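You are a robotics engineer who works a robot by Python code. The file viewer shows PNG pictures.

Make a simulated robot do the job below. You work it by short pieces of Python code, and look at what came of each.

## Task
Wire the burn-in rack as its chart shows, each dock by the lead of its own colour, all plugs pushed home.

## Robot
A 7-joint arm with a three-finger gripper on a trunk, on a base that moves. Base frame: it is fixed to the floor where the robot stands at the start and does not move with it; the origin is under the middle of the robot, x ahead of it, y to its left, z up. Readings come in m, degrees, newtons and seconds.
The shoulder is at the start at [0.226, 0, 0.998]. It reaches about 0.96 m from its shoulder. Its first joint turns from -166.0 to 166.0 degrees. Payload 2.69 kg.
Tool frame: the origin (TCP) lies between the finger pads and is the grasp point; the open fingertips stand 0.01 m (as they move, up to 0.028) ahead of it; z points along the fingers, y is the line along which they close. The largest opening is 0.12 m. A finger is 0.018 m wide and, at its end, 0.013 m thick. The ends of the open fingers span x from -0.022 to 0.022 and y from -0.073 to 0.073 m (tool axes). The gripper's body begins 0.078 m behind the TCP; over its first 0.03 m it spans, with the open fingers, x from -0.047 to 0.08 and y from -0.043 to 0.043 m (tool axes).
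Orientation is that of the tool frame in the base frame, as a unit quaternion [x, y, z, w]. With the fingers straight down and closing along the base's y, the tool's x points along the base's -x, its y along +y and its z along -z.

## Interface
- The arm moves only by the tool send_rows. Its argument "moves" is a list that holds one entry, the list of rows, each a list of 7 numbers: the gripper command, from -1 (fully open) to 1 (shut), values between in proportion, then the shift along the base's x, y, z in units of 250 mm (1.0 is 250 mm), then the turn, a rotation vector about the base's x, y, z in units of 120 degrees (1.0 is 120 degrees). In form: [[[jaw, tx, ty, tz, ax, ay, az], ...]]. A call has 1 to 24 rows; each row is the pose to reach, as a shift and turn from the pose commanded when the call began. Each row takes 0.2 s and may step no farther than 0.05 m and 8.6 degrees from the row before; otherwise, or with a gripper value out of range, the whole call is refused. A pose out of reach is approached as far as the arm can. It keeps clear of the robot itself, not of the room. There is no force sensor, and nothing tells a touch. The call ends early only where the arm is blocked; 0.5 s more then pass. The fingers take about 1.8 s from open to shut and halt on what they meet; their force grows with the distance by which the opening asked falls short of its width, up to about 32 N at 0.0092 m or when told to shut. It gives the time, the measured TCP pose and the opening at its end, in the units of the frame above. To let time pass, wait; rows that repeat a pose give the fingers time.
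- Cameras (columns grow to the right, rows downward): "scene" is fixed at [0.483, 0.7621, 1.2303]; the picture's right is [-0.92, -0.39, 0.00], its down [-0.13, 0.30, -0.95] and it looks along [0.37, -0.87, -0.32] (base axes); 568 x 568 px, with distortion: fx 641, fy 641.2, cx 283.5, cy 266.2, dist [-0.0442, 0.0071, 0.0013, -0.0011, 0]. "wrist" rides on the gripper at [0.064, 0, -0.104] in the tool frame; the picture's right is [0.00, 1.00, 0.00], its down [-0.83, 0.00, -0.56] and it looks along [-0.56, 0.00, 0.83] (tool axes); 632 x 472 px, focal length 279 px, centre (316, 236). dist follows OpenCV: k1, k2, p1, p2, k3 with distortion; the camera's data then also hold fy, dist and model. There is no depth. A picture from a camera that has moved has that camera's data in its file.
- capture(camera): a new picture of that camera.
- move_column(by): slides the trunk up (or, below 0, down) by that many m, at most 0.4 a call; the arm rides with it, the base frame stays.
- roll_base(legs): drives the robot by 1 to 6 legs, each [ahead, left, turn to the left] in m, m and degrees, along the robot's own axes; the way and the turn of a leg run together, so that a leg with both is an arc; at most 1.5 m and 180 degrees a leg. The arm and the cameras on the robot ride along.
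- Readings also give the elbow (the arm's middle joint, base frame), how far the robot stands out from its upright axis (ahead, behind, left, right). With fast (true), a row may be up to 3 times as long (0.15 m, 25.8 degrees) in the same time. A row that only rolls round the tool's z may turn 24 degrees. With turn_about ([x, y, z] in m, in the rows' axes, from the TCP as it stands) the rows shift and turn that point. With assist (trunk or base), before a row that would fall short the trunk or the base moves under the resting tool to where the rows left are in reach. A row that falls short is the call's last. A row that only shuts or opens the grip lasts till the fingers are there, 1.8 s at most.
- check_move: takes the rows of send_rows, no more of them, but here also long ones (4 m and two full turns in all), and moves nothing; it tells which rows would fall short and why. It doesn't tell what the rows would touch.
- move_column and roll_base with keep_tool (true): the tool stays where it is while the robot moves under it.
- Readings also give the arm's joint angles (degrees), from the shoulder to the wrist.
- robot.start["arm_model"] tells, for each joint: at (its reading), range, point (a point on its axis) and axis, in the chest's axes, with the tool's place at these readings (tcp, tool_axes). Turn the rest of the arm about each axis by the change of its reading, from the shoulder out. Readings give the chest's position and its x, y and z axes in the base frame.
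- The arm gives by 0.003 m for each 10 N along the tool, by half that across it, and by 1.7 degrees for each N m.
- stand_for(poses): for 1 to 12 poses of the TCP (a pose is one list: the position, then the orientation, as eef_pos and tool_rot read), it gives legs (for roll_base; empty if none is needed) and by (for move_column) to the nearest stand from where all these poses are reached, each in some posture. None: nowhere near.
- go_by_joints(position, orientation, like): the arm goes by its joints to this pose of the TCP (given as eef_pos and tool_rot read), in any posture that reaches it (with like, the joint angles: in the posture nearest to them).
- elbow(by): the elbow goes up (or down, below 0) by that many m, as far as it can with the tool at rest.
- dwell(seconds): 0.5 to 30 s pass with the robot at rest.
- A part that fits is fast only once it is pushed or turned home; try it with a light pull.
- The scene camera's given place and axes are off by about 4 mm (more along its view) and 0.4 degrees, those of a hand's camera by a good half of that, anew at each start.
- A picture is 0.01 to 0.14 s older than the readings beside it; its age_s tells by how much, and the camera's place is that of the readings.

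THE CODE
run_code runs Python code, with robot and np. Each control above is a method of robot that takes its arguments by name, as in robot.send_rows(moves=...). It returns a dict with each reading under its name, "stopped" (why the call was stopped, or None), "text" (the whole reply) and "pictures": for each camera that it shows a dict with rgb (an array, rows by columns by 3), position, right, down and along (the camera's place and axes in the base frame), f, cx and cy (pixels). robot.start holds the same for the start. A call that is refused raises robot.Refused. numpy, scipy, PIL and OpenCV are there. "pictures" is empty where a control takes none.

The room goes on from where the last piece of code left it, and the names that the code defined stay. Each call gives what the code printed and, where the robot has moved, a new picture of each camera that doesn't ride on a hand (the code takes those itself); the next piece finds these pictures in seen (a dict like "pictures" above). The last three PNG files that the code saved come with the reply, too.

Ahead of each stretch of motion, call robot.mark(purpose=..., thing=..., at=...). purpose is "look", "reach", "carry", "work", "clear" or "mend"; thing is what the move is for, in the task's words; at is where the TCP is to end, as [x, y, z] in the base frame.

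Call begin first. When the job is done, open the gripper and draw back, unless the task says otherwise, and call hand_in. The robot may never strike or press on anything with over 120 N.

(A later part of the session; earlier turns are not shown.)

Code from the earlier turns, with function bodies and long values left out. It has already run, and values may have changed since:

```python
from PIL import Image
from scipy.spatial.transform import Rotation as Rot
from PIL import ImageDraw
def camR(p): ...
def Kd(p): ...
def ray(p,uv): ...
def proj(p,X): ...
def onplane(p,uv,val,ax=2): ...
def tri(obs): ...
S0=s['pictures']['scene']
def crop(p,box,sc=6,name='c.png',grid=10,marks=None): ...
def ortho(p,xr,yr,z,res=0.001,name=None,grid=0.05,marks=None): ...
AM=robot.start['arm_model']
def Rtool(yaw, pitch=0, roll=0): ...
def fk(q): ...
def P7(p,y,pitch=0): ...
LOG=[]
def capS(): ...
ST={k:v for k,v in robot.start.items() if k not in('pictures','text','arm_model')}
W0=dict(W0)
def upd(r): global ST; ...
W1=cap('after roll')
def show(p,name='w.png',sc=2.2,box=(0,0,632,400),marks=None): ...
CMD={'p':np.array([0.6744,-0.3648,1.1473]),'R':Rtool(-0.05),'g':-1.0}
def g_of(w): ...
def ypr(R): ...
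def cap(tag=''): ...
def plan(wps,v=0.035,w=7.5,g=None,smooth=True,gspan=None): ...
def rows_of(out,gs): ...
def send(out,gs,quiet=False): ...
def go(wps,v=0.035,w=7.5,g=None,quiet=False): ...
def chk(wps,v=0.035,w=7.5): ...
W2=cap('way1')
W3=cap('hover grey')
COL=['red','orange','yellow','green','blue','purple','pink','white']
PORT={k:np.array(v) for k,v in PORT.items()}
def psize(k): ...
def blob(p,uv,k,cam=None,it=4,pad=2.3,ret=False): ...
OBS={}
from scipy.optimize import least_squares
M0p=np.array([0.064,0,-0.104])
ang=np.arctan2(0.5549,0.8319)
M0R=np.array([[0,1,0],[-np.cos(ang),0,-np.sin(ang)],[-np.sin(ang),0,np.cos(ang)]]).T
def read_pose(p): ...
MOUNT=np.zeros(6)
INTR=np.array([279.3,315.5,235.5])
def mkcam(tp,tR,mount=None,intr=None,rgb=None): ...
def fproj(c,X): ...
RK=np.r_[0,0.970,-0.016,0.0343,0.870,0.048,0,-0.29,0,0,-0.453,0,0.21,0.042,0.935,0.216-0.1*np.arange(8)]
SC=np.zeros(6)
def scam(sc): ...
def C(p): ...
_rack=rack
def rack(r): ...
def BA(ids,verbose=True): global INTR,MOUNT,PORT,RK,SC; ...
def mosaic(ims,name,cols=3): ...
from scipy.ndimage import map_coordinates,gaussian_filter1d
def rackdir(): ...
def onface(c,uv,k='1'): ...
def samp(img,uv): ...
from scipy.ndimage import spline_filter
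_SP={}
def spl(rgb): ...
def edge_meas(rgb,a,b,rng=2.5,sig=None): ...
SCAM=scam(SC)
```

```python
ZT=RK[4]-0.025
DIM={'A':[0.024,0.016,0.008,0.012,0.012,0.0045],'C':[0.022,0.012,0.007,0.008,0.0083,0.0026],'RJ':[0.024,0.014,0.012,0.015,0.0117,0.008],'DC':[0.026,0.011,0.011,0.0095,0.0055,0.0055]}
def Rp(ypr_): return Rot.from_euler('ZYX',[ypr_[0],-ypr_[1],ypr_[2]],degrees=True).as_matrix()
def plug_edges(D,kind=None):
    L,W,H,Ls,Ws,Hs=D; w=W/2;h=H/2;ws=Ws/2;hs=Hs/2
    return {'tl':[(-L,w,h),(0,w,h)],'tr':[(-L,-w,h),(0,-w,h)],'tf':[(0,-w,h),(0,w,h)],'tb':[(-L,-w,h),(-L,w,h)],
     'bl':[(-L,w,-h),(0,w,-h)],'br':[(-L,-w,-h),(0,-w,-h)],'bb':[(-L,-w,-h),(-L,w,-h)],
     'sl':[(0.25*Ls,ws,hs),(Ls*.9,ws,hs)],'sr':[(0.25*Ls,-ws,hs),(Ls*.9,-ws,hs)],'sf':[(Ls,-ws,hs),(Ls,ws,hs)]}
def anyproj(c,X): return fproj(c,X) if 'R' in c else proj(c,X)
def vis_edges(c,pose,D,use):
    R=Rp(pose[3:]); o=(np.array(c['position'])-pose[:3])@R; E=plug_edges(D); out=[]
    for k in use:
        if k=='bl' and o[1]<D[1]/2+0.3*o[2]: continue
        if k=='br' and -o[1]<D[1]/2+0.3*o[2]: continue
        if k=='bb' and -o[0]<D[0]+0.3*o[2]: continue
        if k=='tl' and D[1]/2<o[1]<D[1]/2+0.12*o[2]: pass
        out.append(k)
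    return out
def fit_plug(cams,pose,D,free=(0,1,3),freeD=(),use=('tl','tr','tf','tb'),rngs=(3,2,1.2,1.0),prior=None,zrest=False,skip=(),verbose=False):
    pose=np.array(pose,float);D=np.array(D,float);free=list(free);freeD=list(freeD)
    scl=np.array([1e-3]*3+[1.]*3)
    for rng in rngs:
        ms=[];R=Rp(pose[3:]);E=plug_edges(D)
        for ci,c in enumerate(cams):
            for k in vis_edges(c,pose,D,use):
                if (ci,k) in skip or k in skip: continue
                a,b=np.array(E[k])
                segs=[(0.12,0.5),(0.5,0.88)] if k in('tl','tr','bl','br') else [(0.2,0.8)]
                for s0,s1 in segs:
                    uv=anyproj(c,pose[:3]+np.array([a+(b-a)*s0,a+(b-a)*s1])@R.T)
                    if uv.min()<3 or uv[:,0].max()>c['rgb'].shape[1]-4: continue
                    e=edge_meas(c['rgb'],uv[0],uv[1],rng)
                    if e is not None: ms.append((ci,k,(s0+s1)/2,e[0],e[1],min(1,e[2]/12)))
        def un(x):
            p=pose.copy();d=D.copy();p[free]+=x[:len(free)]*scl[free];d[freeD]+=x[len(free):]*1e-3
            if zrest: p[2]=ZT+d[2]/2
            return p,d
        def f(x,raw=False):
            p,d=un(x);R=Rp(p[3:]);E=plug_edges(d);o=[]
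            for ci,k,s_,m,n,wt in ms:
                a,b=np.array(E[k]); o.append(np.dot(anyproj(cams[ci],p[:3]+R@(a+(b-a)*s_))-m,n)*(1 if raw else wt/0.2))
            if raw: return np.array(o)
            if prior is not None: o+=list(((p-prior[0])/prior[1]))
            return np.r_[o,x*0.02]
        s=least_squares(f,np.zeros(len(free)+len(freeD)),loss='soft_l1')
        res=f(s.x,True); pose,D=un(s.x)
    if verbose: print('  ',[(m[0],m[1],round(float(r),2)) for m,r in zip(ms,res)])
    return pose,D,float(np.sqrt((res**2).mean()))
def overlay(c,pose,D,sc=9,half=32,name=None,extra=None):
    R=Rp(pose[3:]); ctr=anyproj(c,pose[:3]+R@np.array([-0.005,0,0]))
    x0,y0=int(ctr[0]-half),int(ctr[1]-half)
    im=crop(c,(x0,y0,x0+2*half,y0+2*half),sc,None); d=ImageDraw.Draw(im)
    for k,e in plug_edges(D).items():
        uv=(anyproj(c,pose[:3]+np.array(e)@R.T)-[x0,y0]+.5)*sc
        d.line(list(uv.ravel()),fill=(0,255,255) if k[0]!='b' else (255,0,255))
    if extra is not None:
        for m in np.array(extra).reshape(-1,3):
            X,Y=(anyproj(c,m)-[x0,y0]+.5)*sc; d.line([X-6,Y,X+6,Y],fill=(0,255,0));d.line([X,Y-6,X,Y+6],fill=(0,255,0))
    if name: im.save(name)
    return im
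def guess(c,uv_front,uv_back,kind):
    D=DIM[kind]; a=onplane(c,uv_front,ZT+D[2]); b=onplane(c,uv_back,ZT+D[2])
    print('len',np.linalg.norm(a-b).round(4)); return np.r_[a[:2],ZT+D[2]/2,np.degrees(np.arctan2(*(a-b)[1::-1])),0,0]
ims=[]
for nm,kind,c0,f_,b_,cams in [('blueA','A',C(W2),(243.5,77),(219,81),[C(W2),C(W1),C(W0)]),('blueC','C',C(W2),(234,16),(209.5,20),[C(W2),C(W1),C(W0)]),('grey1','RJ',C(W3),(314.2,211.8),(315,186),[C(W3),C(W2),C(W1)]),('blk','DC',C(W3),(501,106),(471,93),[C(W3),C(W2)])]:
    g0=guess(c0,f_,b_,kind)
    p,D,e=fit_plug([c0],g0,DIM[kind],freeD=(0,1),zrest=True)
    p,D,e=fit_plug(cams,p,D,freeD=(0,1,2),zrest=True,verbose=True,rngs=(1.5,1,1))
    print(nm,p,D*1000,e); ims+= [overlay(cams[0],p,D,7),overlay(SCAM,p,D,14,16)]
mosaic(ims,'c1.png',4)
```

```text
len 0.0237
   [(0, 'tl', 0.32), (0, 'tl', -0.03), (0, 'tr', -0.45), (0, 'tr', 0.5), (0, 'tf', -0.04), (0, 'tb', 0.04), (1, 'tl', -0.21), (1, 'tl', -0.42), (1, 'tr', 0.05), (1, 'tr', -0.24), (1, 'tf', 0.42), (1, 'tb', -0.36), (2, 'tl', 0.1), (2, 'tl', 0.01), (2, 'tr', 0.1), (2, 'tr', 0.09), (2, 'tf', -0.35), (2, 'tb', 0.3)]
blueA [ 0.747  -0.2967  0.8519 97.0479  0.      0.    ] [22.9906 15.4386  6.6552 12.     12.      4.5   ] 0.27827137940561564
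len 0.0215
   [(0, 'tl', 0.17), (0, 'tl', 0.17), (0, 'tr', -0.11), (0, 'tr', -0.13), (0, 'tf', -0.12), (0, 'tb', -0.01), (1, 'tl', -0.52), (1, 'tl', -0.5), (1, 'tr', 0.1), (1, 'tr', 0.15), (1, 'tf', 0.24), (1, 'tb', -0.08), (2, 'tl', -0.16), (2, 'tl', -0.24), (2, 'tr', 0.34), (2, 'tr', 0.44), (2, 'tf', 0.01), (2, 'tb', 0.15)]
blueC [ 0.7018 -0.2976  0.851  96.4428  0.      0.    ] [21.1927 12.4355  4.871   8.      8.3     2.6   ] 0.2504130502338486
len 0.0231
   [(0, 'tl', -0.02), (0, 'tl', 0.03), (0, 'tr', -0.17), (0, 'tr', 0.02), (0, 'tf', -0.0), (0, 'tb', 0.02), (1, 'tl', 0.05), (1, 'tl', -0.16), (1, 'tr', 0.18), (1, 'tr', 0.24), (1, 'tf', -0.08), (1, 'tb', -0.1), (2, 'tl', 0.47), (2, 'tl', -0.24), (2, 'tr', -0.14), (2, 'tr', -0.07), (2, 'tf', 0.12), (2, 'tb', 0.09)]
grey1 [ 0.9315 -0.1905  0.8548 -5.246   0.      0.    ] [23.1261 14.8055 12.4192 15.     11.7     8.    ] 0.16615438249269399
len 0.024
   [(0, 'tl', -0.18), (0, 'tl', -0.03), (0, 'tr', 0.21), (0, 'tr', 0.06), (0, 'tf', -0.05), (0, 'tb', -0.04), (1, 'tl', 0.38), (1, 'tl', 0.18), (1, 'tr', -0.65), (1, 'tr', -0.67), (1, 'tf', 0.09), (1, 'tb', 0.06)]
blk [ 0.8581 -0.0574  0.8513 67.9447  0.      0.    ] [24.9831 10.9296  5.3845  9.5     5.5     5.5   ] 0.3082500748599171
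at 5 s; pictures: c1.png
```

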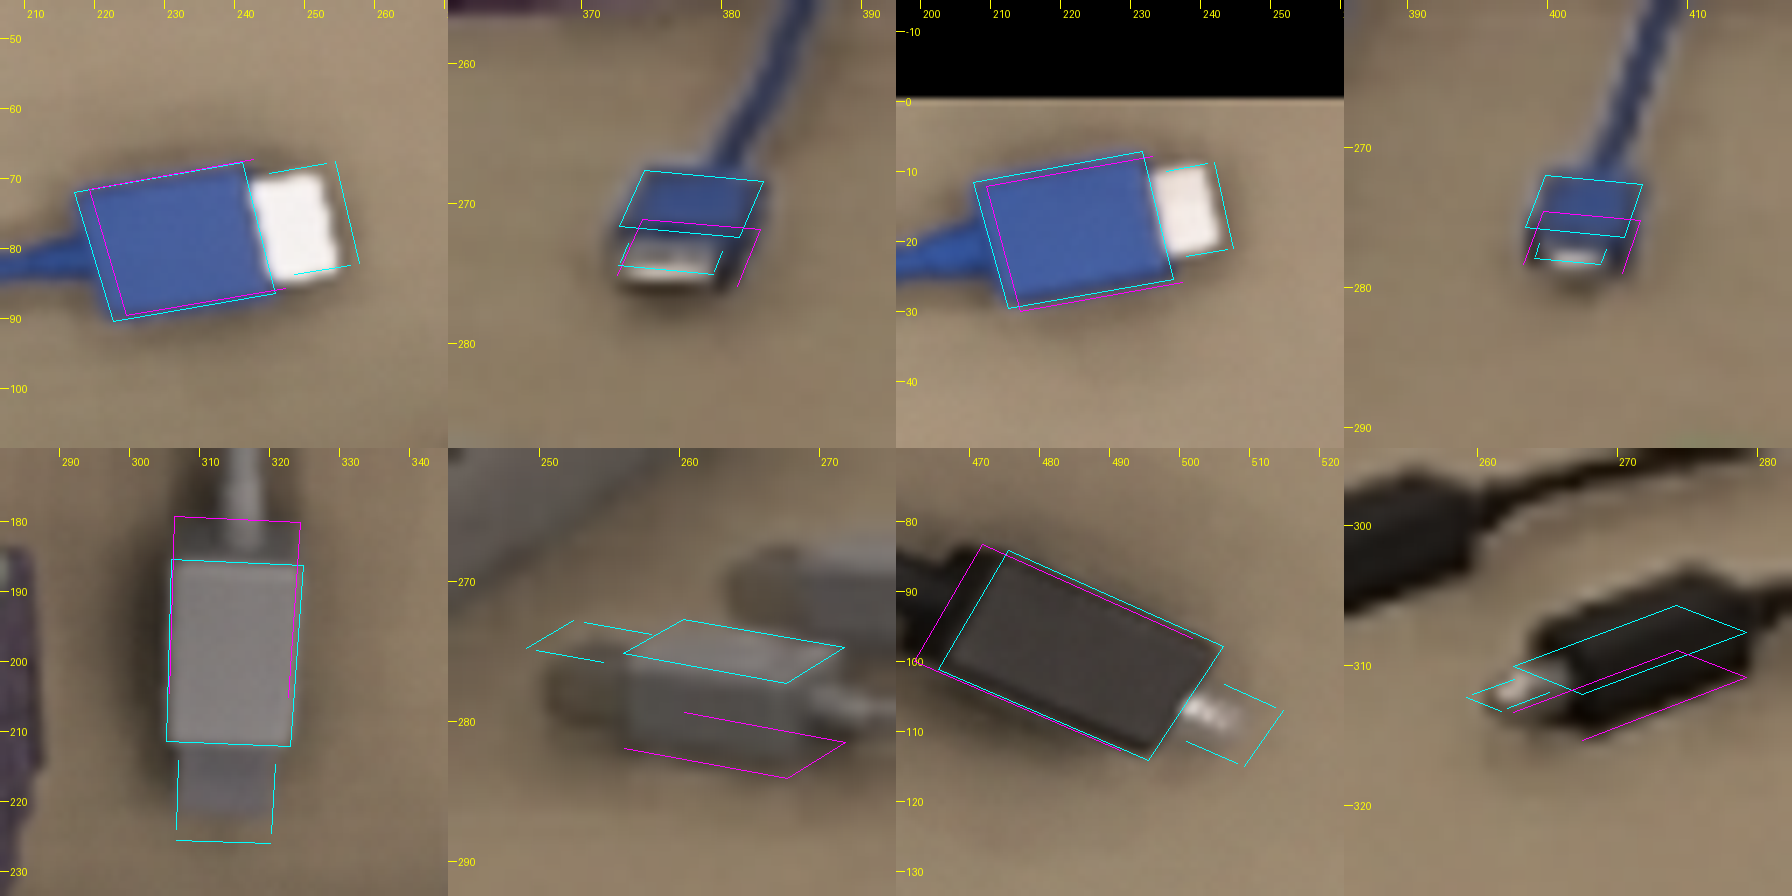

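```python
DIM={'A':[0.023,0.0155,0.008,0.009,0.012,0.0045],'C':[0.021,0.0124,0.0065,0.0065,0.0083,0.0026],'RJ':[0.023,0.0145,0.0125,0.011,0.0117,0.008],'DC':[0.024,0.0105,0.0105,0.008,0.0055,0.0055]}
ims=[]
for nm,kind,f_,b_ in [('redA','A',(194,456.5),(212.5,446.5)),('redC','C',(218.5,479.5),(237,471)),('orA','A',(359,476.5),(339,465.5)),('orC','C',(382,455.5),(363,449)),('whA','A',(270,357.5),(286,353.5)),('whC','C',(287,371),(300,367))]:
    g0=guess(SCAM,f_,b_,kind)
    p,D,e=fit_plug([SCAM],g0,DIM[kind],freeD=(0,1,2),zrest=True,use=('tl','tr','tf','tb','bl','br'),rngs=(1.5,1.2,1),verbose=False)
    print(nm,p,D*1000,e); ims+= [overlay(SCAM,p,D,10,24)]
g0=guess(C(W3),(501,106),(471,93),'DC')
p,D,e=fit_plug([C(W3)],g0,DIM['DC'],freeD=(0,1,2),zrest=True,use=('tl','tr','tf','tb','bb'),rngs=(1.5,1.2,1),verbose=True);print(p,D*1000,e);ims+=[overlay(C(W3),p,D,8,30),overlay(SCAM,p,D,15,16)]
g0=guess(C(W3),(314.2,211.8),(315,186),'RJ')
p,D,e=fit_plug([C(W3),C(W2),SCAM],g0,DIM['RJ'],freeD=(0,1,2),zrest=True,use=('tl','tr','tf','tb','bb','bl'),rngs=(1.5,1.2,1),verbose=True);print(p,D*1000,e);ims+=[overlay(C(W3),p,D,8,30)]
G1=p
mosaic(ims,'c1.png',3)
c=mkcam(np.zeros(3),np.eye(3))
for nm,uv,y in [('single rear tip',(285.6,183.6),-0.0163),('single front tip',(287.8,215.5),-0.0163),('pair rear',(352.5,159.7),0.0163),('pair r2',(349.8,193.5),0.0163),('pair f1',(348.8,207.5),0.0163),('pair front',(346.6,235.5),0.0163)]:
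    print(nm,onplane(c,uv,y,1))
for nm,uv,x in [('single rear tip',(285.6,183.6),0.009),('single front tip',(287.8,215.5),-0.009),('pair rear',(352.5,159.4),0.022),('pair r2',(349.8,193.5),0.004),('pair f1',(348.8,207.2),-0.004),('pair front',(346.6,235.5),-0.022)]:
    print(nm,onplane(c,uv,x,0))
```

```text
len 0.0233
redA [ 0.7681  0.3082  0.8521 68.3995  0.      0.    ] [23.8927 15.6978  7.0743  9.     12.      4.5   ] 0.029303382164619175
len 0.0206
redC [ 0.7298  0.329   0.8513 61.9304  0.      0.    ] [21.2349 12.2973  5.3518  6.5     8.3     2.6   ] 0.0692127370168573
len 0.0241
orA [  0.6111   0.2765   0.8522 159.5674   0.       0.    ] [25.7747 15.7068  7.3252  9.     12.      4.5   ] 0.04727929535639906
len 0.0205
orC [  0.6      0.235    0.8514 168.5318   0.       0.    ] [20.8783 12.2423  5.7334  6.5     8.3     2.6   ] 0.044445305567179766
len 0.0235
whA [ 0.787   0.0817  0.8514 52.2953  0.      0.    ] [24.1103 16.6906  5.7156  9.     12.      4.5   ] 0.04556363529607819
len 0.0194
whC [ 0.753   0.1083  0.8507 61.9147  0.      0.    ] [22.3014 13.1662  4.2458  6.5     8.3     2.6   ] 0.03732545729813721
len 0.024
   [(0, 'tl', -0.07), (0, 'tl', 0.07), (0, 'tr', 0.08), (0, 'tr', -0.08), (0, 'tf', 0.0), (0, 'tb', -0.0), (0, 'bb', 0.0)]
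[ 0.8571 -0.0606  0.854  67.9568  0.      0.    ] [24.3549 10.52   10.7804  8.      5.5     5.5   ] 0.05606241001194366
len 0.023
   [(0, 'tl', -0.05), (0, 'tl', -0.05), (0, 'tr', -0.17), (0, 'tr', -0.01), (0, 'tf', 0.01), (0, 'tb', 0.02), (0, 'bb', -0.56), (1, 'tl', 0.09), (1, 'tl', -0.16), (1, 'tr', 0.25), (1, 'tr', 0.27), (1, 'tf', -0.11), (1, 'tb', -0.16), (1, 'bb', -0.02), (2, 'tl', 0.18), (2, 'tl', 0.51), (2, 'tr', -0.26), (2, 'tr', -0.39), (2, 'tf', 0.21), (2, 'tb', 0.12), (2, 'bb', 0.28), (2, 'bl', 0.33), (2, 'bl', 0.52)]
[ 0.9317 -0.1905  0.8546 -5.0037  0.      0.    ] [23.1893 14.8631 11.995  11.     11.7     8.    ] 0.2620484622995239
single rear tip [ 0.0055 -0.0163  0.0309]
single front tip [-0.0143 -0.0163  0.0324]
pair rear [0.0208 0.0163 0.0232]
pair r2 [0.0036 0.0163 0.0234]
pair f1 [-0.0041  0.0163  0.023 ]
pair front [-0.0213  0.0163  0.0229]
single rear tip [ 0.009  -0.0153  0.0227]
single front tip [-0.009  -0.0152  0.023 ]
pair rear [0.022  0.0159 0.02  ]
pair r2 [0.004  0.0162 0.0225]
pair f1 [-0.004   0.0163  0.0232]
pair front [-0.022   0.0164  0.024 ]
at 5 s; pictures: c1.png
```

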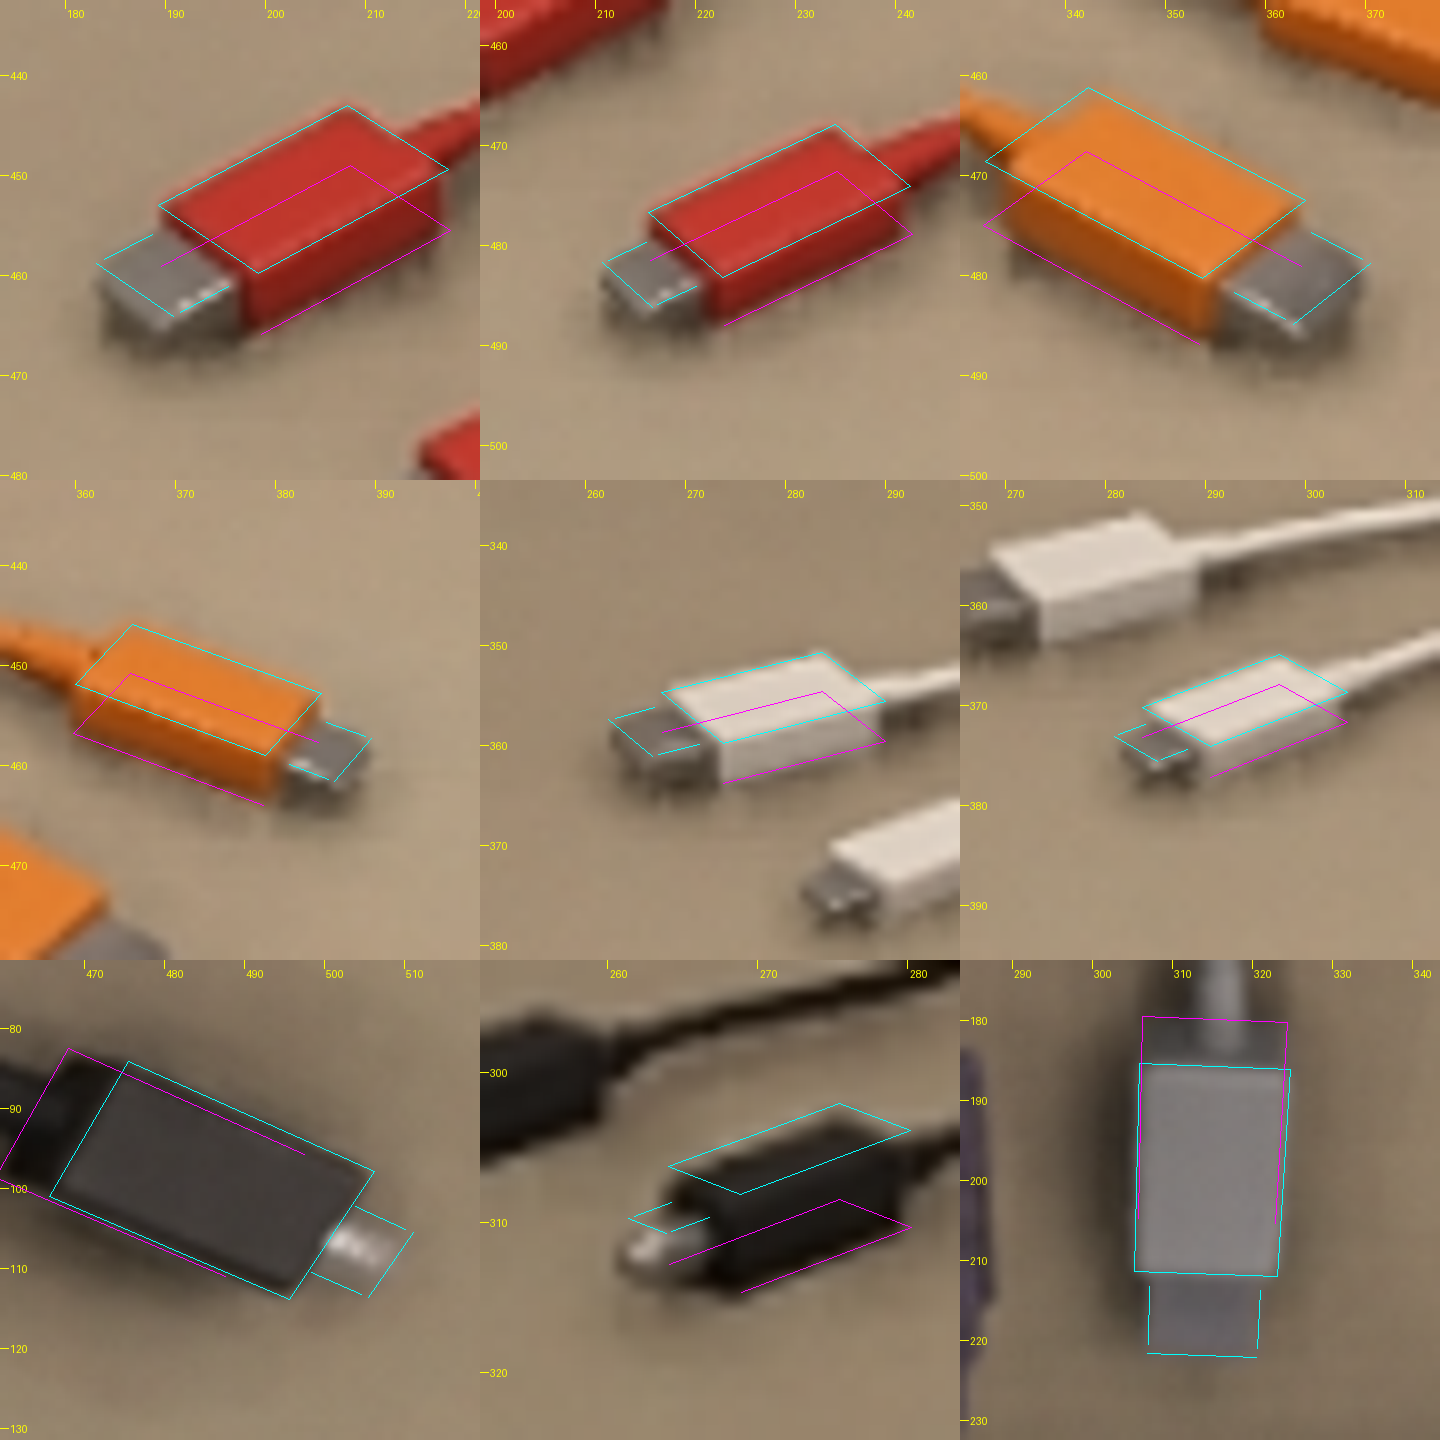

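```python
mosaic([crop(W2,(215,175,265,235),9,None),crop(W2,(380,155,430,250),9,None),crop(W1,(160,190,210,250),9,None),crop(W1,(425,165,475,265),9,None)],'c1.png',4)
mosaic([crop(W3,(210,170,300,280),8,None),crop(W3,(335,150,435,300),8,None)],'c2.png',2)
```

```text
at 5 s; pictures: c1.png, c2.png
```

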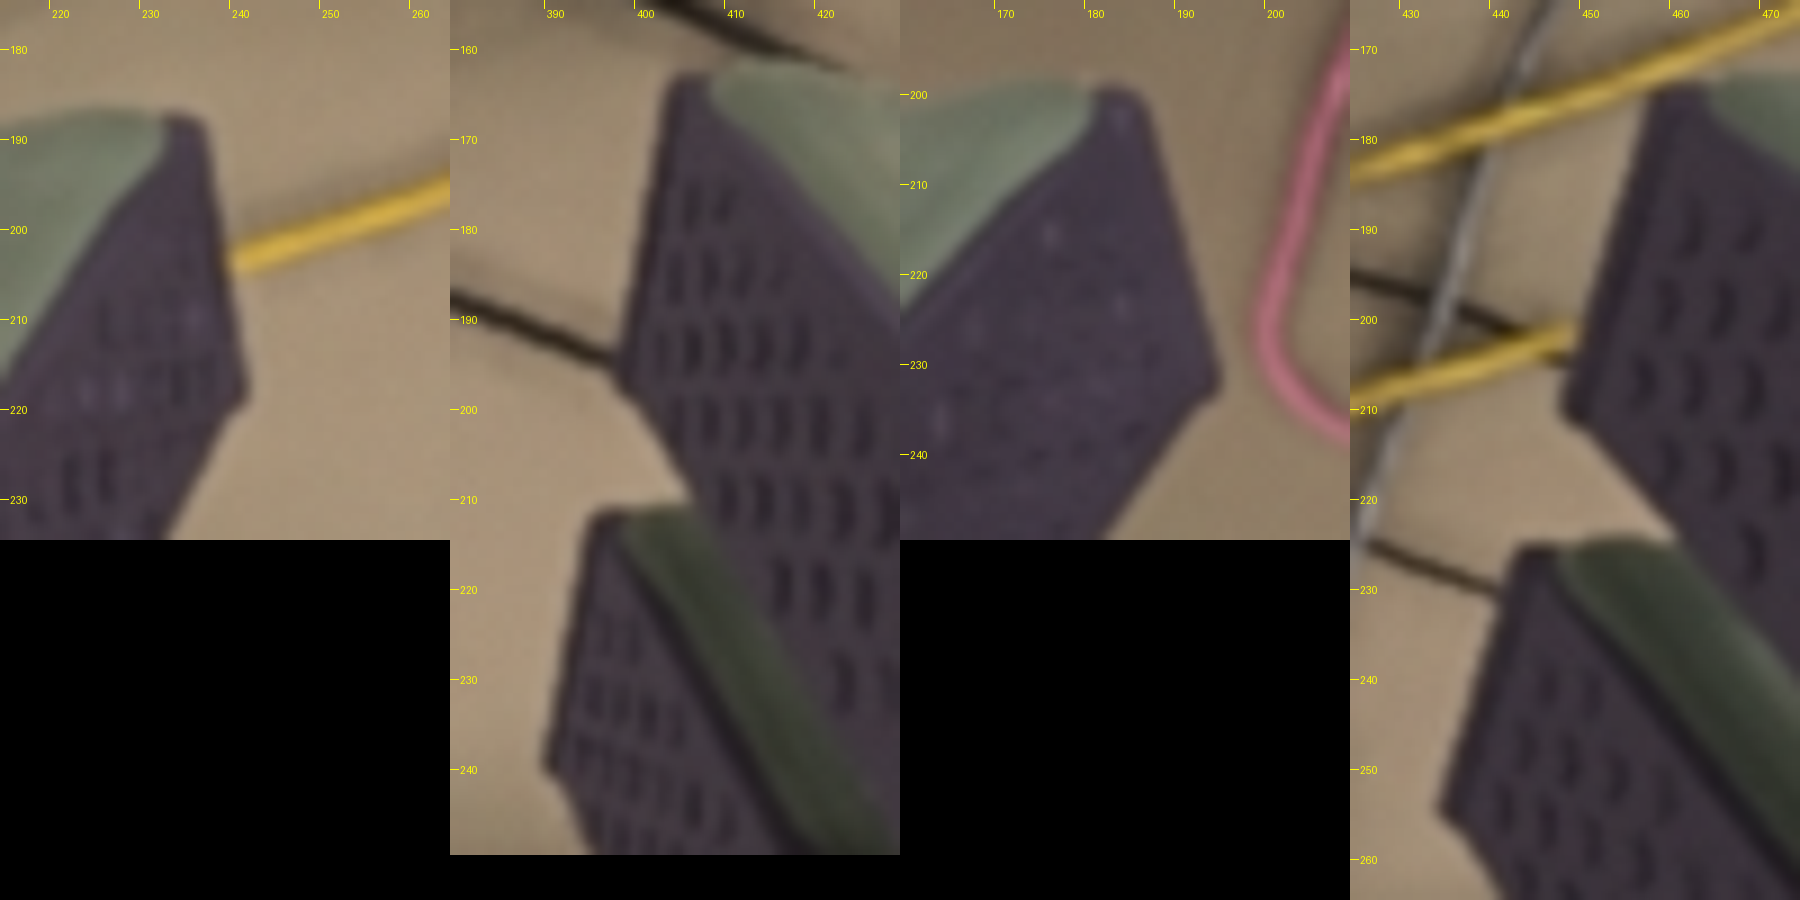

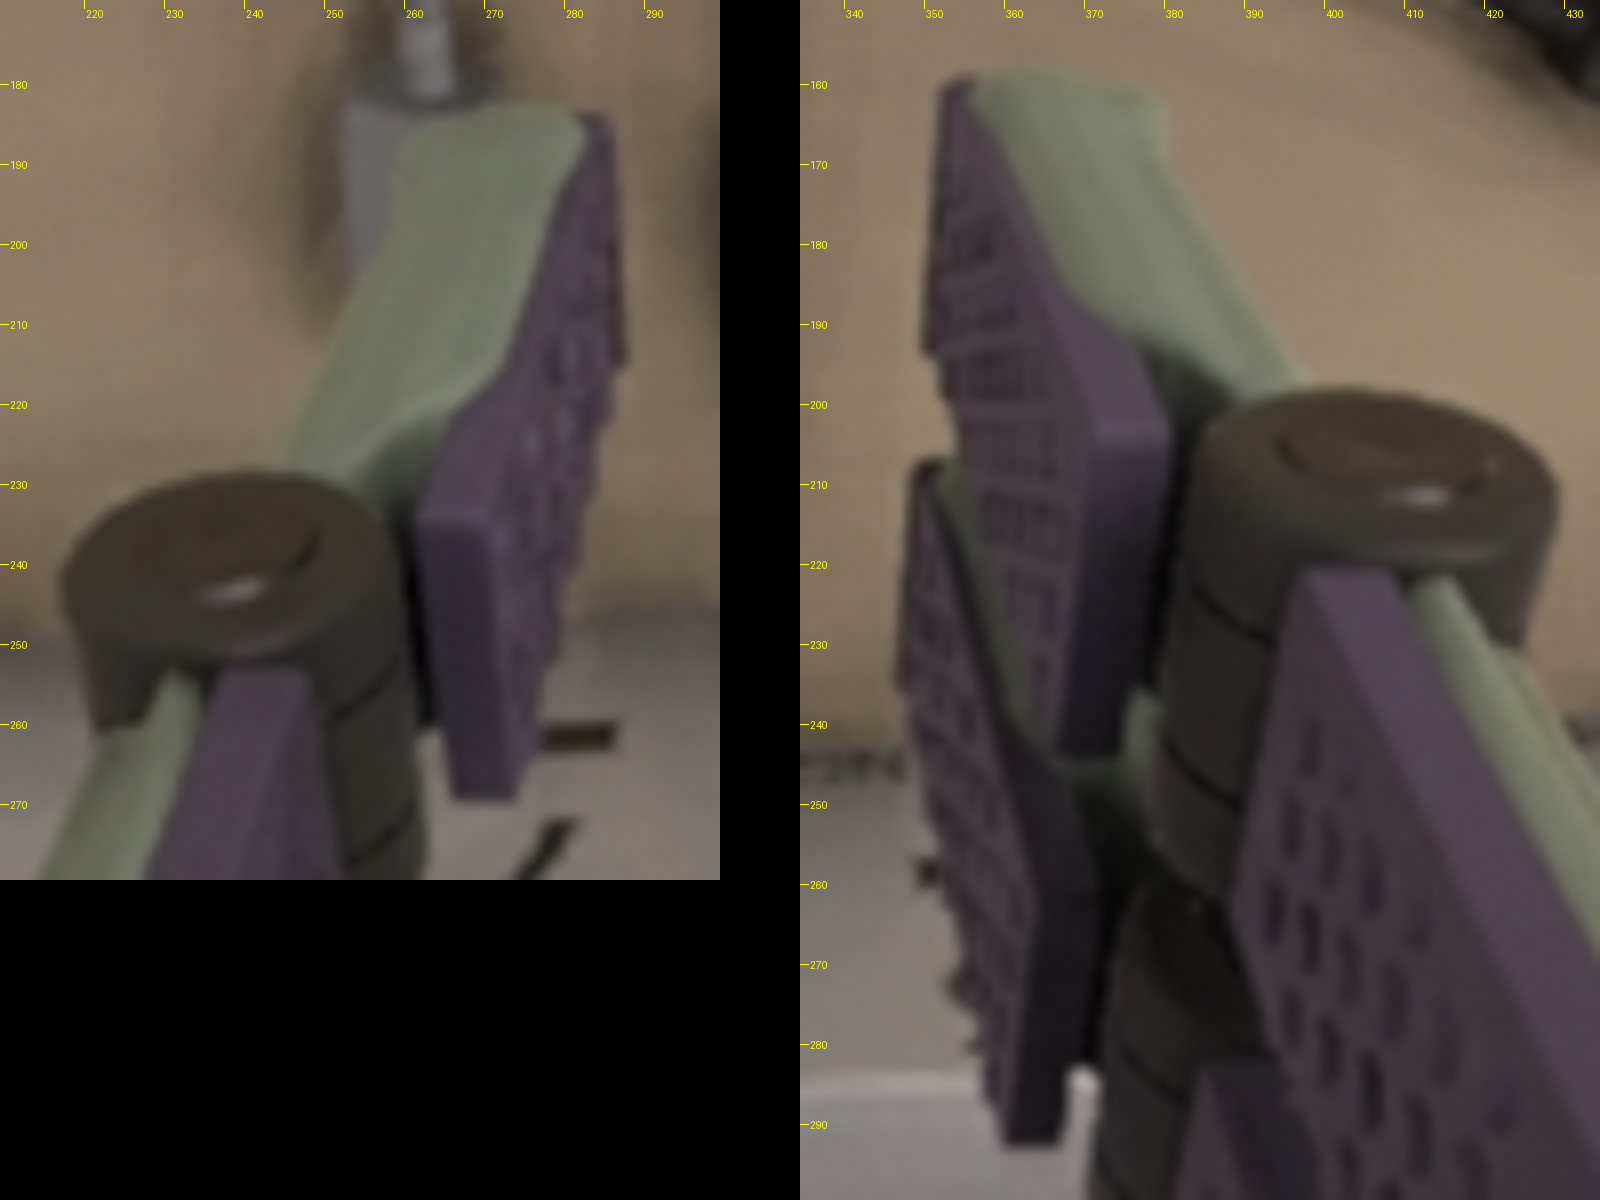

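```python
FT={0.12:[(186.5,199),(195.6,233.2),(457.8,173.4),(447.3,211),(443,224.8),(433.8,255.3)],
0.0797:[(237.2,187),(242.4,219.2),(403.6,162.5),(397.3,197.5),(395,211),(389.5,240.5)],
0.0326:[(286,183.5),(287.9,215.6),(352.2,159),(349.5,194),(348.4,206.6),(346.3,236.3)]}
def f(x):
    m=MOUNT.copy();m[:2]=x[:2]; c=mkcam(np.zeros(3),np.eye(3),m); o=[]
    for j,(w_,uv) in enumerate(FT.items()):
        h=w_/2+x[5]; a=x[6];b=x[7]
        X=np.array([[a,-h,0],[-a,-h,0],[b+a,h,0],[b-a,h,0],[-b+a,h,0],[-b-a,h,0]])+[0,0,x[2+j]]
        o.append((fproj(c,X)-np.array(uv)).ravel())
    return np.r_[np.concatenate(o),(a+b-0.022)/0.0005]
s=least_squares(f,[0,0,0.01,0.02,0.023,0,0.009,0.013],x_scale=1e-3);print(s.x*1000,s.fun.round(1), np.sqrt(np.diag(np.linalg.inv(s.jac.T@s.jac)))*300)
LIM=np.array(AM['range'])
def ik(p,R,q0,chest=None,elb=None):
    chest=np.array(ST['chest position']) if chest is None else chest
    Rm=R.as_matrix()
    def f(q):
        a,b,pts=fk(q); o=np.r_[(a+chest-p)*1000,Rot.from_matrix(b@Rm.T).as_rotvec(degrees=True)*5]
        return np.r_[o,(q-q0)*0.01] if elb is None else np.r_[o,(q[2]-elb)*1]
    s=least_squares(f,np.clip(q0,LIM[:,0]+.01,LIM[:,1]-.01),bounds=(LIM[:,0],LIM[:,1]))
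    return s.x,np.linalg.norm(s.fun[:6]),fk(s.x)[2][3]+chest
q=np.array(ST['joint angles']);print(ST['elbow'])
for e in [80,60,45,30,15,0,-15,-30]:
    for p in [(0.95,-0.19,0.873)]:
        q,err,el=ik(np.array(p),Rtool(0),q,elb=e); print(e,q.round(0),round(err,2),el)
```

```text
[ 2.2325 -1.1062 10.5189 23.8316 28.2415  0.0431  9.2202 12.9708] [-0.3  0.1  0.1 -0.2  0.8 -0.3 -0.2 -0.  -0.  -0.1  0.  -0.2  0.2  0.2  0.3  0.2 -0.1 -0.1 -0.3  0.5 -0.4  0.1 -0.2 -0.2 -0.1  0.4 -0.2 -0.1  0.1  0.   0.
  0.   0.1  0.3 -0.  -0.7  0.4] [0.1412 0.0376 0.2205 0.296  0.3341 0.0898 0.0414 0.0512]
[0.7269, 0.1266, 1.1027]
80 [-43.  98.  80. 105.  79.  97. 117.] 0.0 [0.7549 0.1099 1.0551]
60 [-38.  81.  66. 105.  93. 115. 116.] 1.01 [0.7735 0.0879 0.957 ]
45 [-38.  81.  66. 105.  93. 115. 116.] 3.42 [0.773  0.0883 0.9549]
30 [-39.  81.  65. 105.  93. 115. 116.] 5.82 [0.7725 0.0886 0.9529]
15 [-39.  80.  65. 105.  93. 115. 117.] 8.23 [0.772  0.0889 0.9508]
0 [-39.  80.  65. 105.  94. 115. 117.] 10.63 [0.7715 0.0891 0.9488]
-15 [-39.  79.  64. 105.  94. 115. 117.] 13.04 [0.771  0.0893 0.9468]
-30 [-39.  79.  64. 105.  94. 115. 117.] 15.45 [0.7706 0.0895 0.9447]
at 5 s; pictures: none, as the robot has not moved
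```

```python
MT=np.array([0.0022,-0.0011,-0.0004])
def BA(ids,verbose=True):
    global RK,SC,MOUNT,INTR,PORT,ZT,SCAM
    pri={i:read_pose(LOG[i])[:2] for i in ids}
    RK0=RK.copy()
    def f(x):
        P=rack(x[:23]); m=x[23:29]; sc=x[29:35]; it=x[35:38]; out=[(x[:23]-RK0)/0.05]
        ks=list(OBS['S']); out.append(((proj(scam(sc),[P[k] for k in ks])-np.array([OBS['S'][k] for k in ks]))/0.1).ravel())
        for j,i in enumerate(ids):
            d=x[38+6*j:44+6*j]; c=mkcam(pri[i][0]+d[:3],Rot.from_rotvec(d[3:])*pri[i][1],m,it)
            ks=list(OBS[i]); out.append(((fproj(c,[P[k] for k in ks])-np.array([OBS[i][k] for k in ks]))/0.06).ravel())
            out.append(d[:3]/0.0005);out.append(d[3:]/np.radians(0.1))
        out+= [(m[:3]-MT)/0.00005,m[3:]/np.radians(0.25),sc[:3]/0.004,sc[3:]/np.radians(0.4),(it-[279.3,315.5,235.5])/[0.2,0.05,0.05]]
        return np.concatenate(out)
    x0=np.r_[RK,MOUNT,SC,INTR,np.zeros(6*len(ids))]
    s=least_squares(f,x0,loss='soft_l1',f_scale=2,x_scale='jac')
    x=s.x; RK=x[:23];MOUNT=x[23:29];SC=x[29:35];INTR=x[35:38];PORT=rack(RK);ZT=RK[4]-0.025;SCAM=scam(SC)
    sd=np.sqrt(np.diag(np.linalg.inv(s.jac.T@s.jac)))
    for j,i in enumerate(ids):
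        d=x[38+6*j:44+6*j]; LOG[i]['tp']=pri[i][0]+d[:3];LOG[i]['tR']=Rot.from_rotvec(d[3:])*pri[i][1]
        c=mkcam(LOG[i]['tp'],LOG[i]['tR']); ks=list(OBS[i]); e=fproj(c,[PORT[k] for k in ks])-np.array([OBS[i][k] for k in ks])
        if verbose: print(i,'rms',np.sqrt((e**2).mean()).round(3),'tp-cmd',((LOG[i]['tp']-LOG[i]['cp'])*1000).round(1),(LOG[i]['tR']*LOG[i]['cR'].inv()).as_rotvec(degrees=True).round(2))
    print('rack',RK[[0,1,2,4,5,7,10,12,13,14,15]],'\nmount',MOUNT[:3]*1000,np.degrees(MOUNT[3:]),'sd',np.degrees(sd[26:29]),'\nscene',SC[:3]*1000,np.degrees(SC[3:]),'intr',INTR,'cost',s.cost,len(s.fun))
BA([0,1,2,3])
s=least_squares(f,[0,0,0.01,0.02,0.023,0,0.009,0.013],x_scale=1e-3);print(s.x*1000)
for p in [(0.95,-0.19,0.898),(0.95,0.19,0.898),(0.95,-0.47,0.898),(0.98,0.21,0.97),(0.98,-0.49,0.97),(0.62,-0.19,0.877),(0.62,0.27,0.877),(0.63,-0.38,0.877)]:
    q=np.array(ST['joint angles']);print(p)
    for e in [70,90,110,130,145]:
        q,err,el=ik(np.array(p),Rtool(0),q,elb=e); print('  ',e,q.round(0),round(err,2),el)
```

```text
0 rms 0.03 tp-cmd [0.7 0.  0.1] [-0.   -0.05  0.11]
1 rms 0.034 tp-cmd [-0.6  0.5  0.1] [ 0.04 -0.01  0.1 ]
2 rms 0.029 tp-cmd [-0.5  1.1  1. ] [-0.03 -0.16  0.31]
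3 rms 0.027 tp-cmd [-2.1  1.6  0.6] [0.13 0.1  0.11]
rack [ 0.0108  0.9681 -0.0197  0.8738  0.0491 -0.2869 -0.449   0.2111  0.03    0.9457  0.231 ] 
mount [ 2.1994 -1.1004 -0.4   ] [ 0.1539 -0.0302 -0.2086] sd [0.0514 0.1105 0.1006] 
scene [-3.2     1.8895 -0.2525] [-0.3128 -0.1599 -0.0823] intr [279.3102 315.4989 235.4932] cost 28.629104527215272 188
[ 2.2241 -1.1585 10.2546 23.5775 28.001   0.052   9.2212 12.9695]
(0.95, -0.19, 0.898)
   70 [-40.  90.  70. 103.  85. 109. 116.] 0.0 [0.7689 0.0983 1.011 ]
   90 [-45. 116.  90. 103.  65.  84. 123.] 0.0 [0.7275 0.0945 1.1542]
   110 [-44. 124.  97. 103.  57.  77. 127.] 2.76 [0.7142 0.0741 1.195 ]
   130 [-43. 124.  98. 102.  57.  77. 128.] 7.0 [0.7167 0.0713 1.1945]
   145 [-43. 124.  99. 101.  57.  77. 128.] 10.25 [0.7186 0.0691 1.1941]
(0.95, 0.19, 0.898)
   70 [-73.  90.  70.  85.  92. 110. 168.] 0.0 [0.6112 0.2248 1.0115]
   90 [-76. 109.  90.  85.  72.  92. 171.] 0.0 [0.5897 0.2135 1.1118]
   110 [-75. 117.  99.  86.  63.  84. 172.] 7.65 [0.5885 0.1953 1.1549]
   130 [-74. 122. 105.  87.  59.  79. 172.] 16.13 [0.5911 0.1806 1.1788]
   145 [-73. 124. 108.  87.  56.  77. 172.] 21.08 [0.5943 0.1721 1.1897]
(0.95, -0.47, 0.898)
   70 [  1.  91.  70.  75.  94. 110. 104.] 0.0 [ 0.832  -0.149   1.0154]
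   90 [ -2. 106.  90.  75.  74.  94. 106.] 0.0 [ 0.8194 -0.1345  1.0982]
   110 [  1. 120. 110.  75.  55.  81. 112.] 0.0 [ 0.7886 -0.1482  1.1696]
   130 [  4. 124. 118.  74.  49.  78. 115.] 4.61 [ 0.7775 -0.1623  1.1852]
   145 [  6. 124. 120.  72.  47.  79. 117.] 10.14 [ 0.7766 -0.1701  1.1842]
(0.98, 0.21, 0.97)
   70 [-67.  99.  69.  72.  88. 112. 172.] 11.92 [0.6402 0.2044 1.0649]
   90 [-70. 107.  80.  73.  77. 103. 172.] 15.82 [0.6246 0.2    1.1082]
   110 [-70. 113.  89.  74.  70.  97. 172.] 22.29 [0.6168 0.1905 1.14  ]
   130 [-70. 118.  95.  75.  64.  92. 172.] 29.3 [0.6138 0.1793 1.1642]
   145 [-70. 121.  99.  75.  60.  89. 172.] 34.72 [0.6135 0.1702 1.1791]
(0.98, -0.49, 0.97)
   70 [  9. 100.  70.  57.  93. 112. 113.] 0.0 [ 0.816  -0.1967  1.0714]
   90 [  7. 111.  90.  57.  72. 101. 115.] 0.0 [ 0.8028 -0.185   1.1249]
   110 [  9. 121. 110.  57.  54.  92. 119.] 0.0 [ 0.7793 -0.1909  1.1715]
   130 [ 13. 124. 121.  54.  45.  90. 123.] 5.87 [ 0.767  -0.2073  1.1838]
   145 [ 17. 124. 128.  48.  40.  91. 127.] 15.57 [ 0.7614 -0.2276  1.1807]
(0.62, -0.19, 0.877)
   70 [-61. 124.  65. 147.  46.  77.  93.] 57.14 [0.6419 0.1286 1.2113]
   90 [-60. 124.  66. 147.  46.  77.  93.] 57.57 [0.6464 0.1261 1.2105]
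   110 [-59. 124.  68. 147.  47.  76.  93.] 58.52 [0.6508 0.1235 1.2097]
   130 [-58. 124.  70. 147.  48.  76.  93.] 59.96 [0.655  0.1209 1.2089]
   145 [-57. 124.  71. 147.  49.  75.  92.] 61.33 [0.6581 0.119  1.2083]
(0.62, 0.27, 0.877)
   70 [-122.   83.   67.  124.   84.  115.  172.] 46.78 [0.3109 0.2129 0.9678]
   90 [-122.   83.   67.  124.   84.  115.  172.] 46.92 [0.3118 0.2134 0.9689]
   110 [-123.   87.   70.  124.   83.  111.  172.] 48.99 [0.3045 0.2109 0.9907]
   130 [-125.   93.   74.  124.   81.  105.  172.] 52.69 [0.2966 0.2055 1.0244]
   145 [-126.   97.   76.  125.   80.  100.  172.] 55.8 [0.2937 0.2009 1.0486]
(0.63, -0.38, 0.877)
   70 [ -8.  94.  70. 136.  72. 100.  50.] 0.0 [ 0.8319 -0.0895  1.037 ]
   90 [-16. 124.  80. 136.  59.  72.  62.] 2.34 [ 0.7659 -0.0592  1.2036]
   110 [-16. 124.  81. 136.  59.  72.  63.] 6.89 [ 0.7669 -0.063   1.2031]
   130 [-15. 124.  83. 135.  59.  72.  63.] 11.41 [ 0.7678 -0.0667  1.2025]
   145 [-14. 124.  83. 135.  59.  72.  63.] 14.78 [ 0.7685 -0.0695  1.2021]
at 5 s; pictures: none, as the robot has not moved
```

```python
DIM={'A':[0.023,0.0155,0.0078,0.009,0.012,0.0045],'C':[0.021,0.0123,0.0063,0.0065,0.0083,0.0026],'RJ':[0.0232,0.0148,0.012,0.011,0.0117,0.008],'DC':[0.0243,0.0105,0.0105,0.008,0.0055,0.0055]}
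def tipz(w): return -0.0327+np.sqrt(0.0607**2-((0.12-w)/2-0.04286)**2)
def loc(p,verbose=True,excl=()):
    a,R,_=read_pose(p); c=mkcam(a,R); obs={}
    for k,X in PORT.items():
        if k in excl: continue
        if np.dot(X-c['position'],c['along'])<0.03 or c['position'][0]>X[0]-0.02: continue
        uv=fproj(c,X)
        if not(8<uv[0]<624 and 8<uv[1]<366): continue
        b=blob(p,uv,k,cam=c)
        if b and b[1]>25 and b[2]<0.045*b[1]+0.5 and 0.7<b[3]<1.55 and np.linalg.norm(b[0]-uv)<4: obs[k]=b[0]
    d=np.zeros(6)
    while obs:
        ks=list(obs);X=np.array([PORT[k] for k in ks]);U=np.array([obs[k] for k in ks])
        def f(d): return np.r_[((fproj(mkcam(a+d[:3]*1e-3,Rot.from_rotvec(d[3:],degrees=True)*R),X)-U)/0.07).ravel(),d[:3]/0.5,d[3:]/0.1]
        s=least_squares(f,np.zeros(6),loss='soft_l1'); e=np.linalg.norm(s.fun[:-6].reshape(-1,2),axis=1)*0.07; d=s.x
        if e.max()<0.25: break
        del obs[ks[int(e.argmax())]]; d=np.zeros(6)
    p['tp']=a+d[:3]*1e-3;p['tR']=Rot.from_rotvec(d[3:],degrees=True)*R;OBS[p['idx']]=obs
    p['dev']=p['tp']-p['cp'];p['devR']=p['tR']*p['cR'].inv()
    if verbose: print('loc',p['idx'],list(obs),'rms %.2f'%(np.sqrt((e**2).mean()) if obs else 0),'vs read',d.round(2),'dev',(p['dev']*1000).round(1),p['devR'].as_rotvec(degrees=True).round(2))
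    return p
loc(W3)
G1,_,e=fit_plug([C(W3)],guess(C(W3),(314.2,211.8),(315,186),'RJ'),DIM['RJ'],zrest=True);print(G1,e)
def grasp_pose(pose,kind,back=0.023,clear=0.0005,wopen=None):
    D=DIM[kind]; wopen=wopen or D[1]+0.010
    h=np.radians(pose[3]); p=np.r_[pose[:2]-back*np.array([np.cos(h),np.sin(h)]),ZT+tipz(wopen)+clear]
    return p,pose[3],wopen
def in_tool(p,pose):
    # plug pose in a frame at the TCP with x forward, y left, z up
    Rf=(p['tR']*Rot.from_quat([0,1,0,0]).inv()).as_matrix()
    e=Rot.from_matrix(Rf.T@Rp(pose[3:])).as_euler('ZYX',degrees=True)
    return np.r_[Rf.T@(pose[:3]-p['tp']),e[0],-e[1],e[2]]
def mm(x): return np.r_[np.array(x[:3])*1000,x[3:]].round(2)
gp,gy,wo=grasp_pose(G1,'RJ',clear=0.001)
robot.mark(purpose='reach',thing='grey lead',at=list(map(float,gp)))
t=gp-W3['dev']
go([(t+[0,0,0.03],gy),(t,gy)],g=g_of(wo),v=0.025)
W4=loc(cap('at grey1'))
G1b,_,e=fit_plug([C(W4)],G1,DIM['RJ'],zrest=True);print(G1b,e,mm(in_tool(W4,G1b)))
G1c,D,e=fit_plug([C(W4),C(W3)],G1b,DIM['RJ'],freeD=(0,1,2),zrest=True,verbose=True);print(G1c,D*1000,e)
show(W4); overlay(C(W4),G1b,DIM['RJ'],9,45,'c1.png')
```

```text
loc 3 ['1', '2', '6', 'LAN', 'DC', 'yellow', 'blue', 'pink'] rms 0.04 vs read [-0.28 -0.3  -0.05  0.01  0.03 -0.  ] dev [-2.1  1.6  0.6] [0.13 0.09 0.11]
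len 0.0231
[ 0.9289 -0.1907  0.8548 -4.5934  0.      0.    ] 0.05874743565398809
t=6.5 cmd [ 0.9081 -0.1905  0.8771] [-4.6  0.   0. ] dp mm [0.7 2.3 1.3] dr [0.12 0.11 0.12] w 0.0252 q [-47.0, 99.1, 78.3, 112.7, 76.9, 97.3, 117.0]
loc 4 ['2', '3', '6', 'DC'] rms 0.07 vs read [-0.57  0.77 -0.05  0.04  0.   -0.  ] dev [-0.5  1.6  0.8] [0.15 0.08 0.24]
[ 0.9287 -0.1905  0.8548 -4.8154  0.      0.    ] 0.4371464380385062 [ 21.17  -0.03 -22.99  -0.46   0.1   -0.14]
   [(0, 'tl', 0.35), (0, 'tl', 0.06), (0, 'tr', -0.04), (0, 'tr', 0.04), (0, 'tf', 0.05), (0, 'tb', -0.02), (1, 'tl', -0.44), (1, 'tl', -0.53), (1, 'tr', -0.04), (1, 'tr', 0.03), (1, 'tf', -0.07), (1, 'tb', 0.01)]
[ 0.9295 -0.1906  0.8542 -4.482   0.      0.    ] [23.2341 15.373  10.8041 11.     11.7     8.    ] 0.22586763869678628
at 7 s; pictures: scene, w.png, c1.png
```

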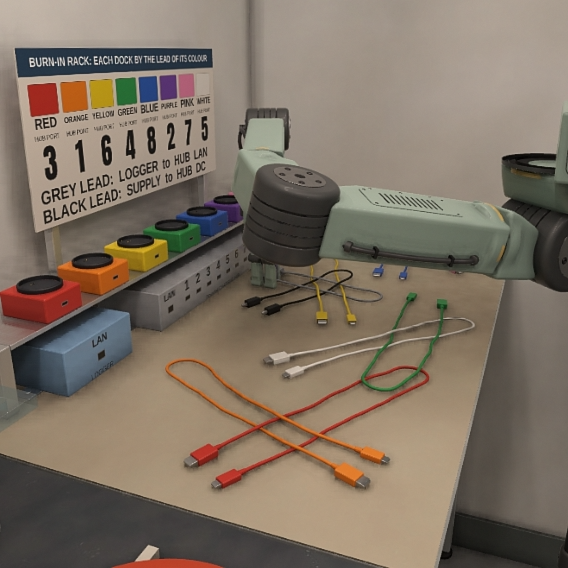

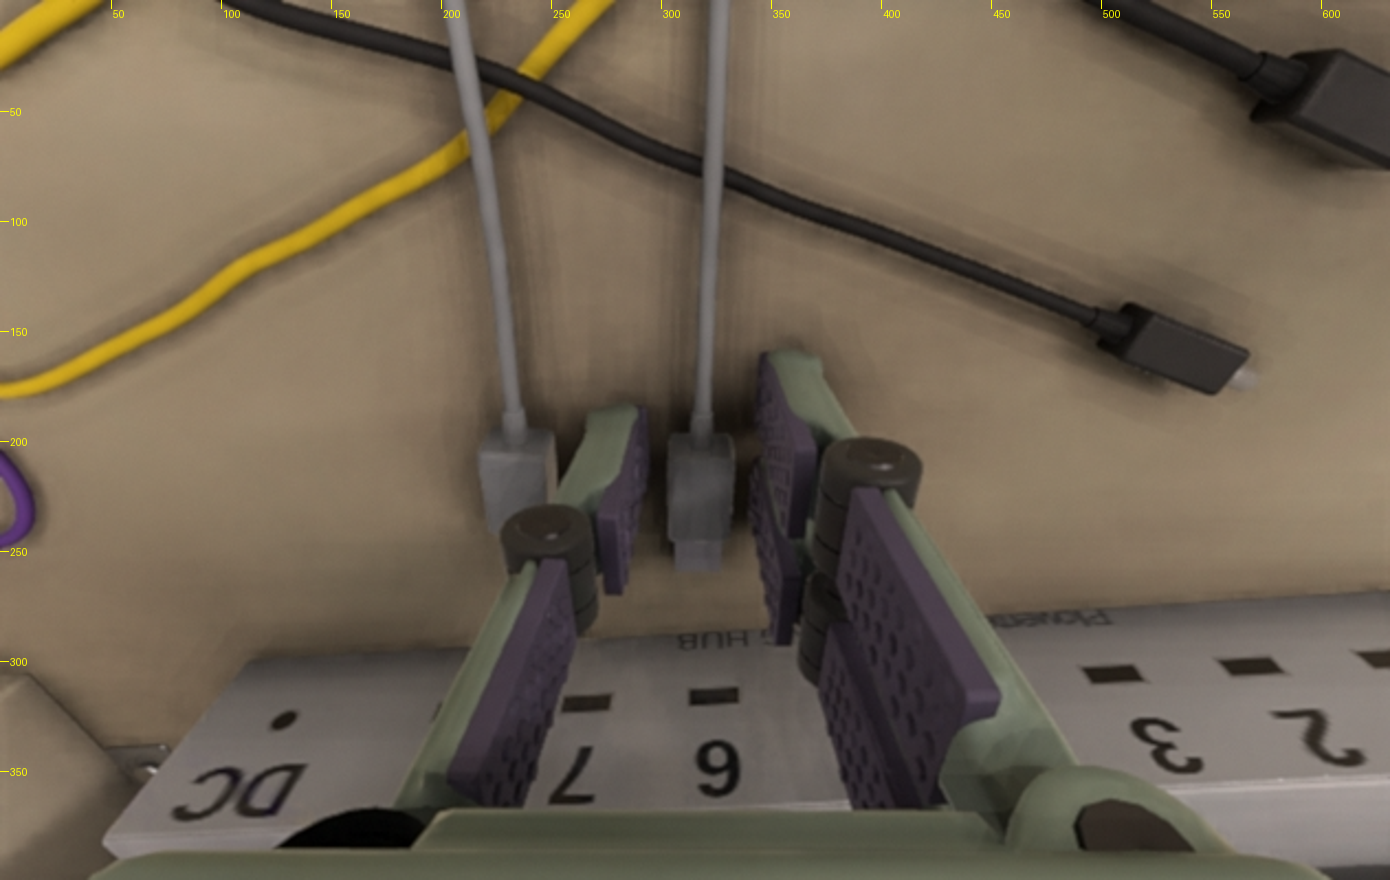

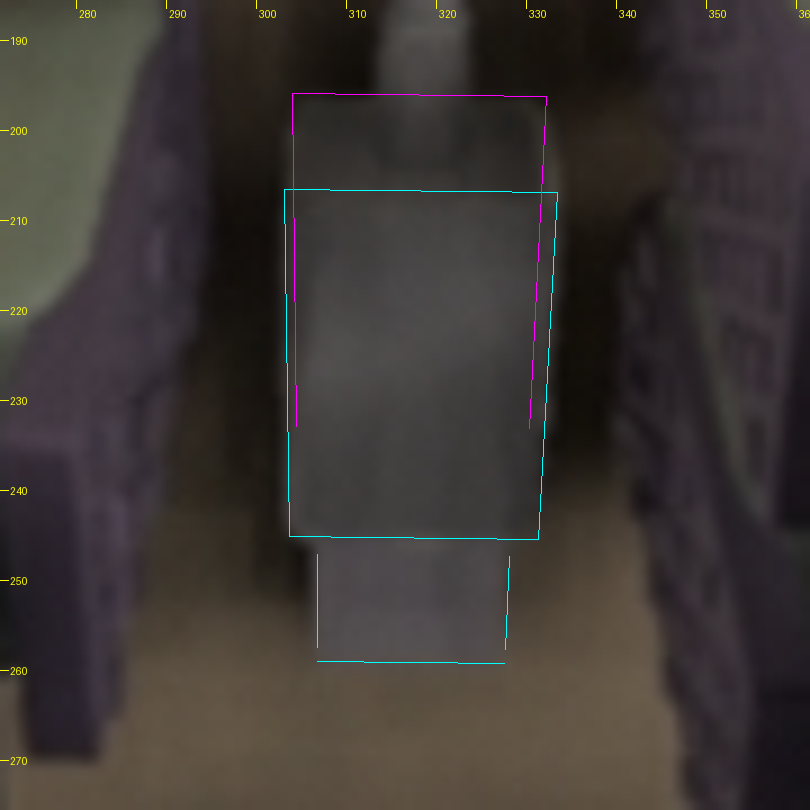

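```python
h=np.radians(gy); t=CMD['p']-0.0018*np.array([np.cos(h),np.sin(h),0])+[0,0,-0.0005]
out,gs=plan([(t,gy)]); out=np.repeat(out,3,0); gs=np.array([CMD['g'],CMD['g'],1.0]); send(out,gs)
W5=loc(cap('closed grey1'))
Gh,_,e=fit_plug([C(W5)],G1b,DIM['RJ'],zrest=True,use=('tl','tr','tf','tb','sl','sr'),verbose=True);print(Gh,e,mm(in_tool(W5,Gh)))
overlay(C(W5),Gh,DIM['RJ'],9,45,'c1.png');crop(W5,(270,150,370,290),8,'c2.png')
```

```text
t=7.9 cmd [ 0.9063 -0.1904  0.8766] [-4.6  0.   0. ] dp mm [-1.2  2.7  1.3] dr [ 0.11 -0.12 -0.34] w 0.0151 q [-47.3, 99.0, 78.2, 113.2, 77.1, 97.1, 117.2]
loc 5 ['2', '3', '6', 'DC'] rms 0.02 vs read [-0.29 -0.17 -0.37 -0.05  0.01  0.01] dev [-0.4  1.5  0.8] [ 0.03 -0.13 -0.19]
   [(0, 'tl', 0.17), (0, 'tl', 0.27), (0, 'tr', -0.18), (0, 'tr', -0.22), (0, 'tf', 0.88), (0, 'tb', -0.35), (0, 'sl', -0.51), (0, 'sr', 0.12)]
[ 0.9287 -0.1909  0.8548 -5.9275  0.      0.    ] 0.4113468365928585 [ 22.8   -0.16 -22.59  -1.14  -0.13  -0.04]
at 8 s; pictures: scene, c1.png, c2.png
```

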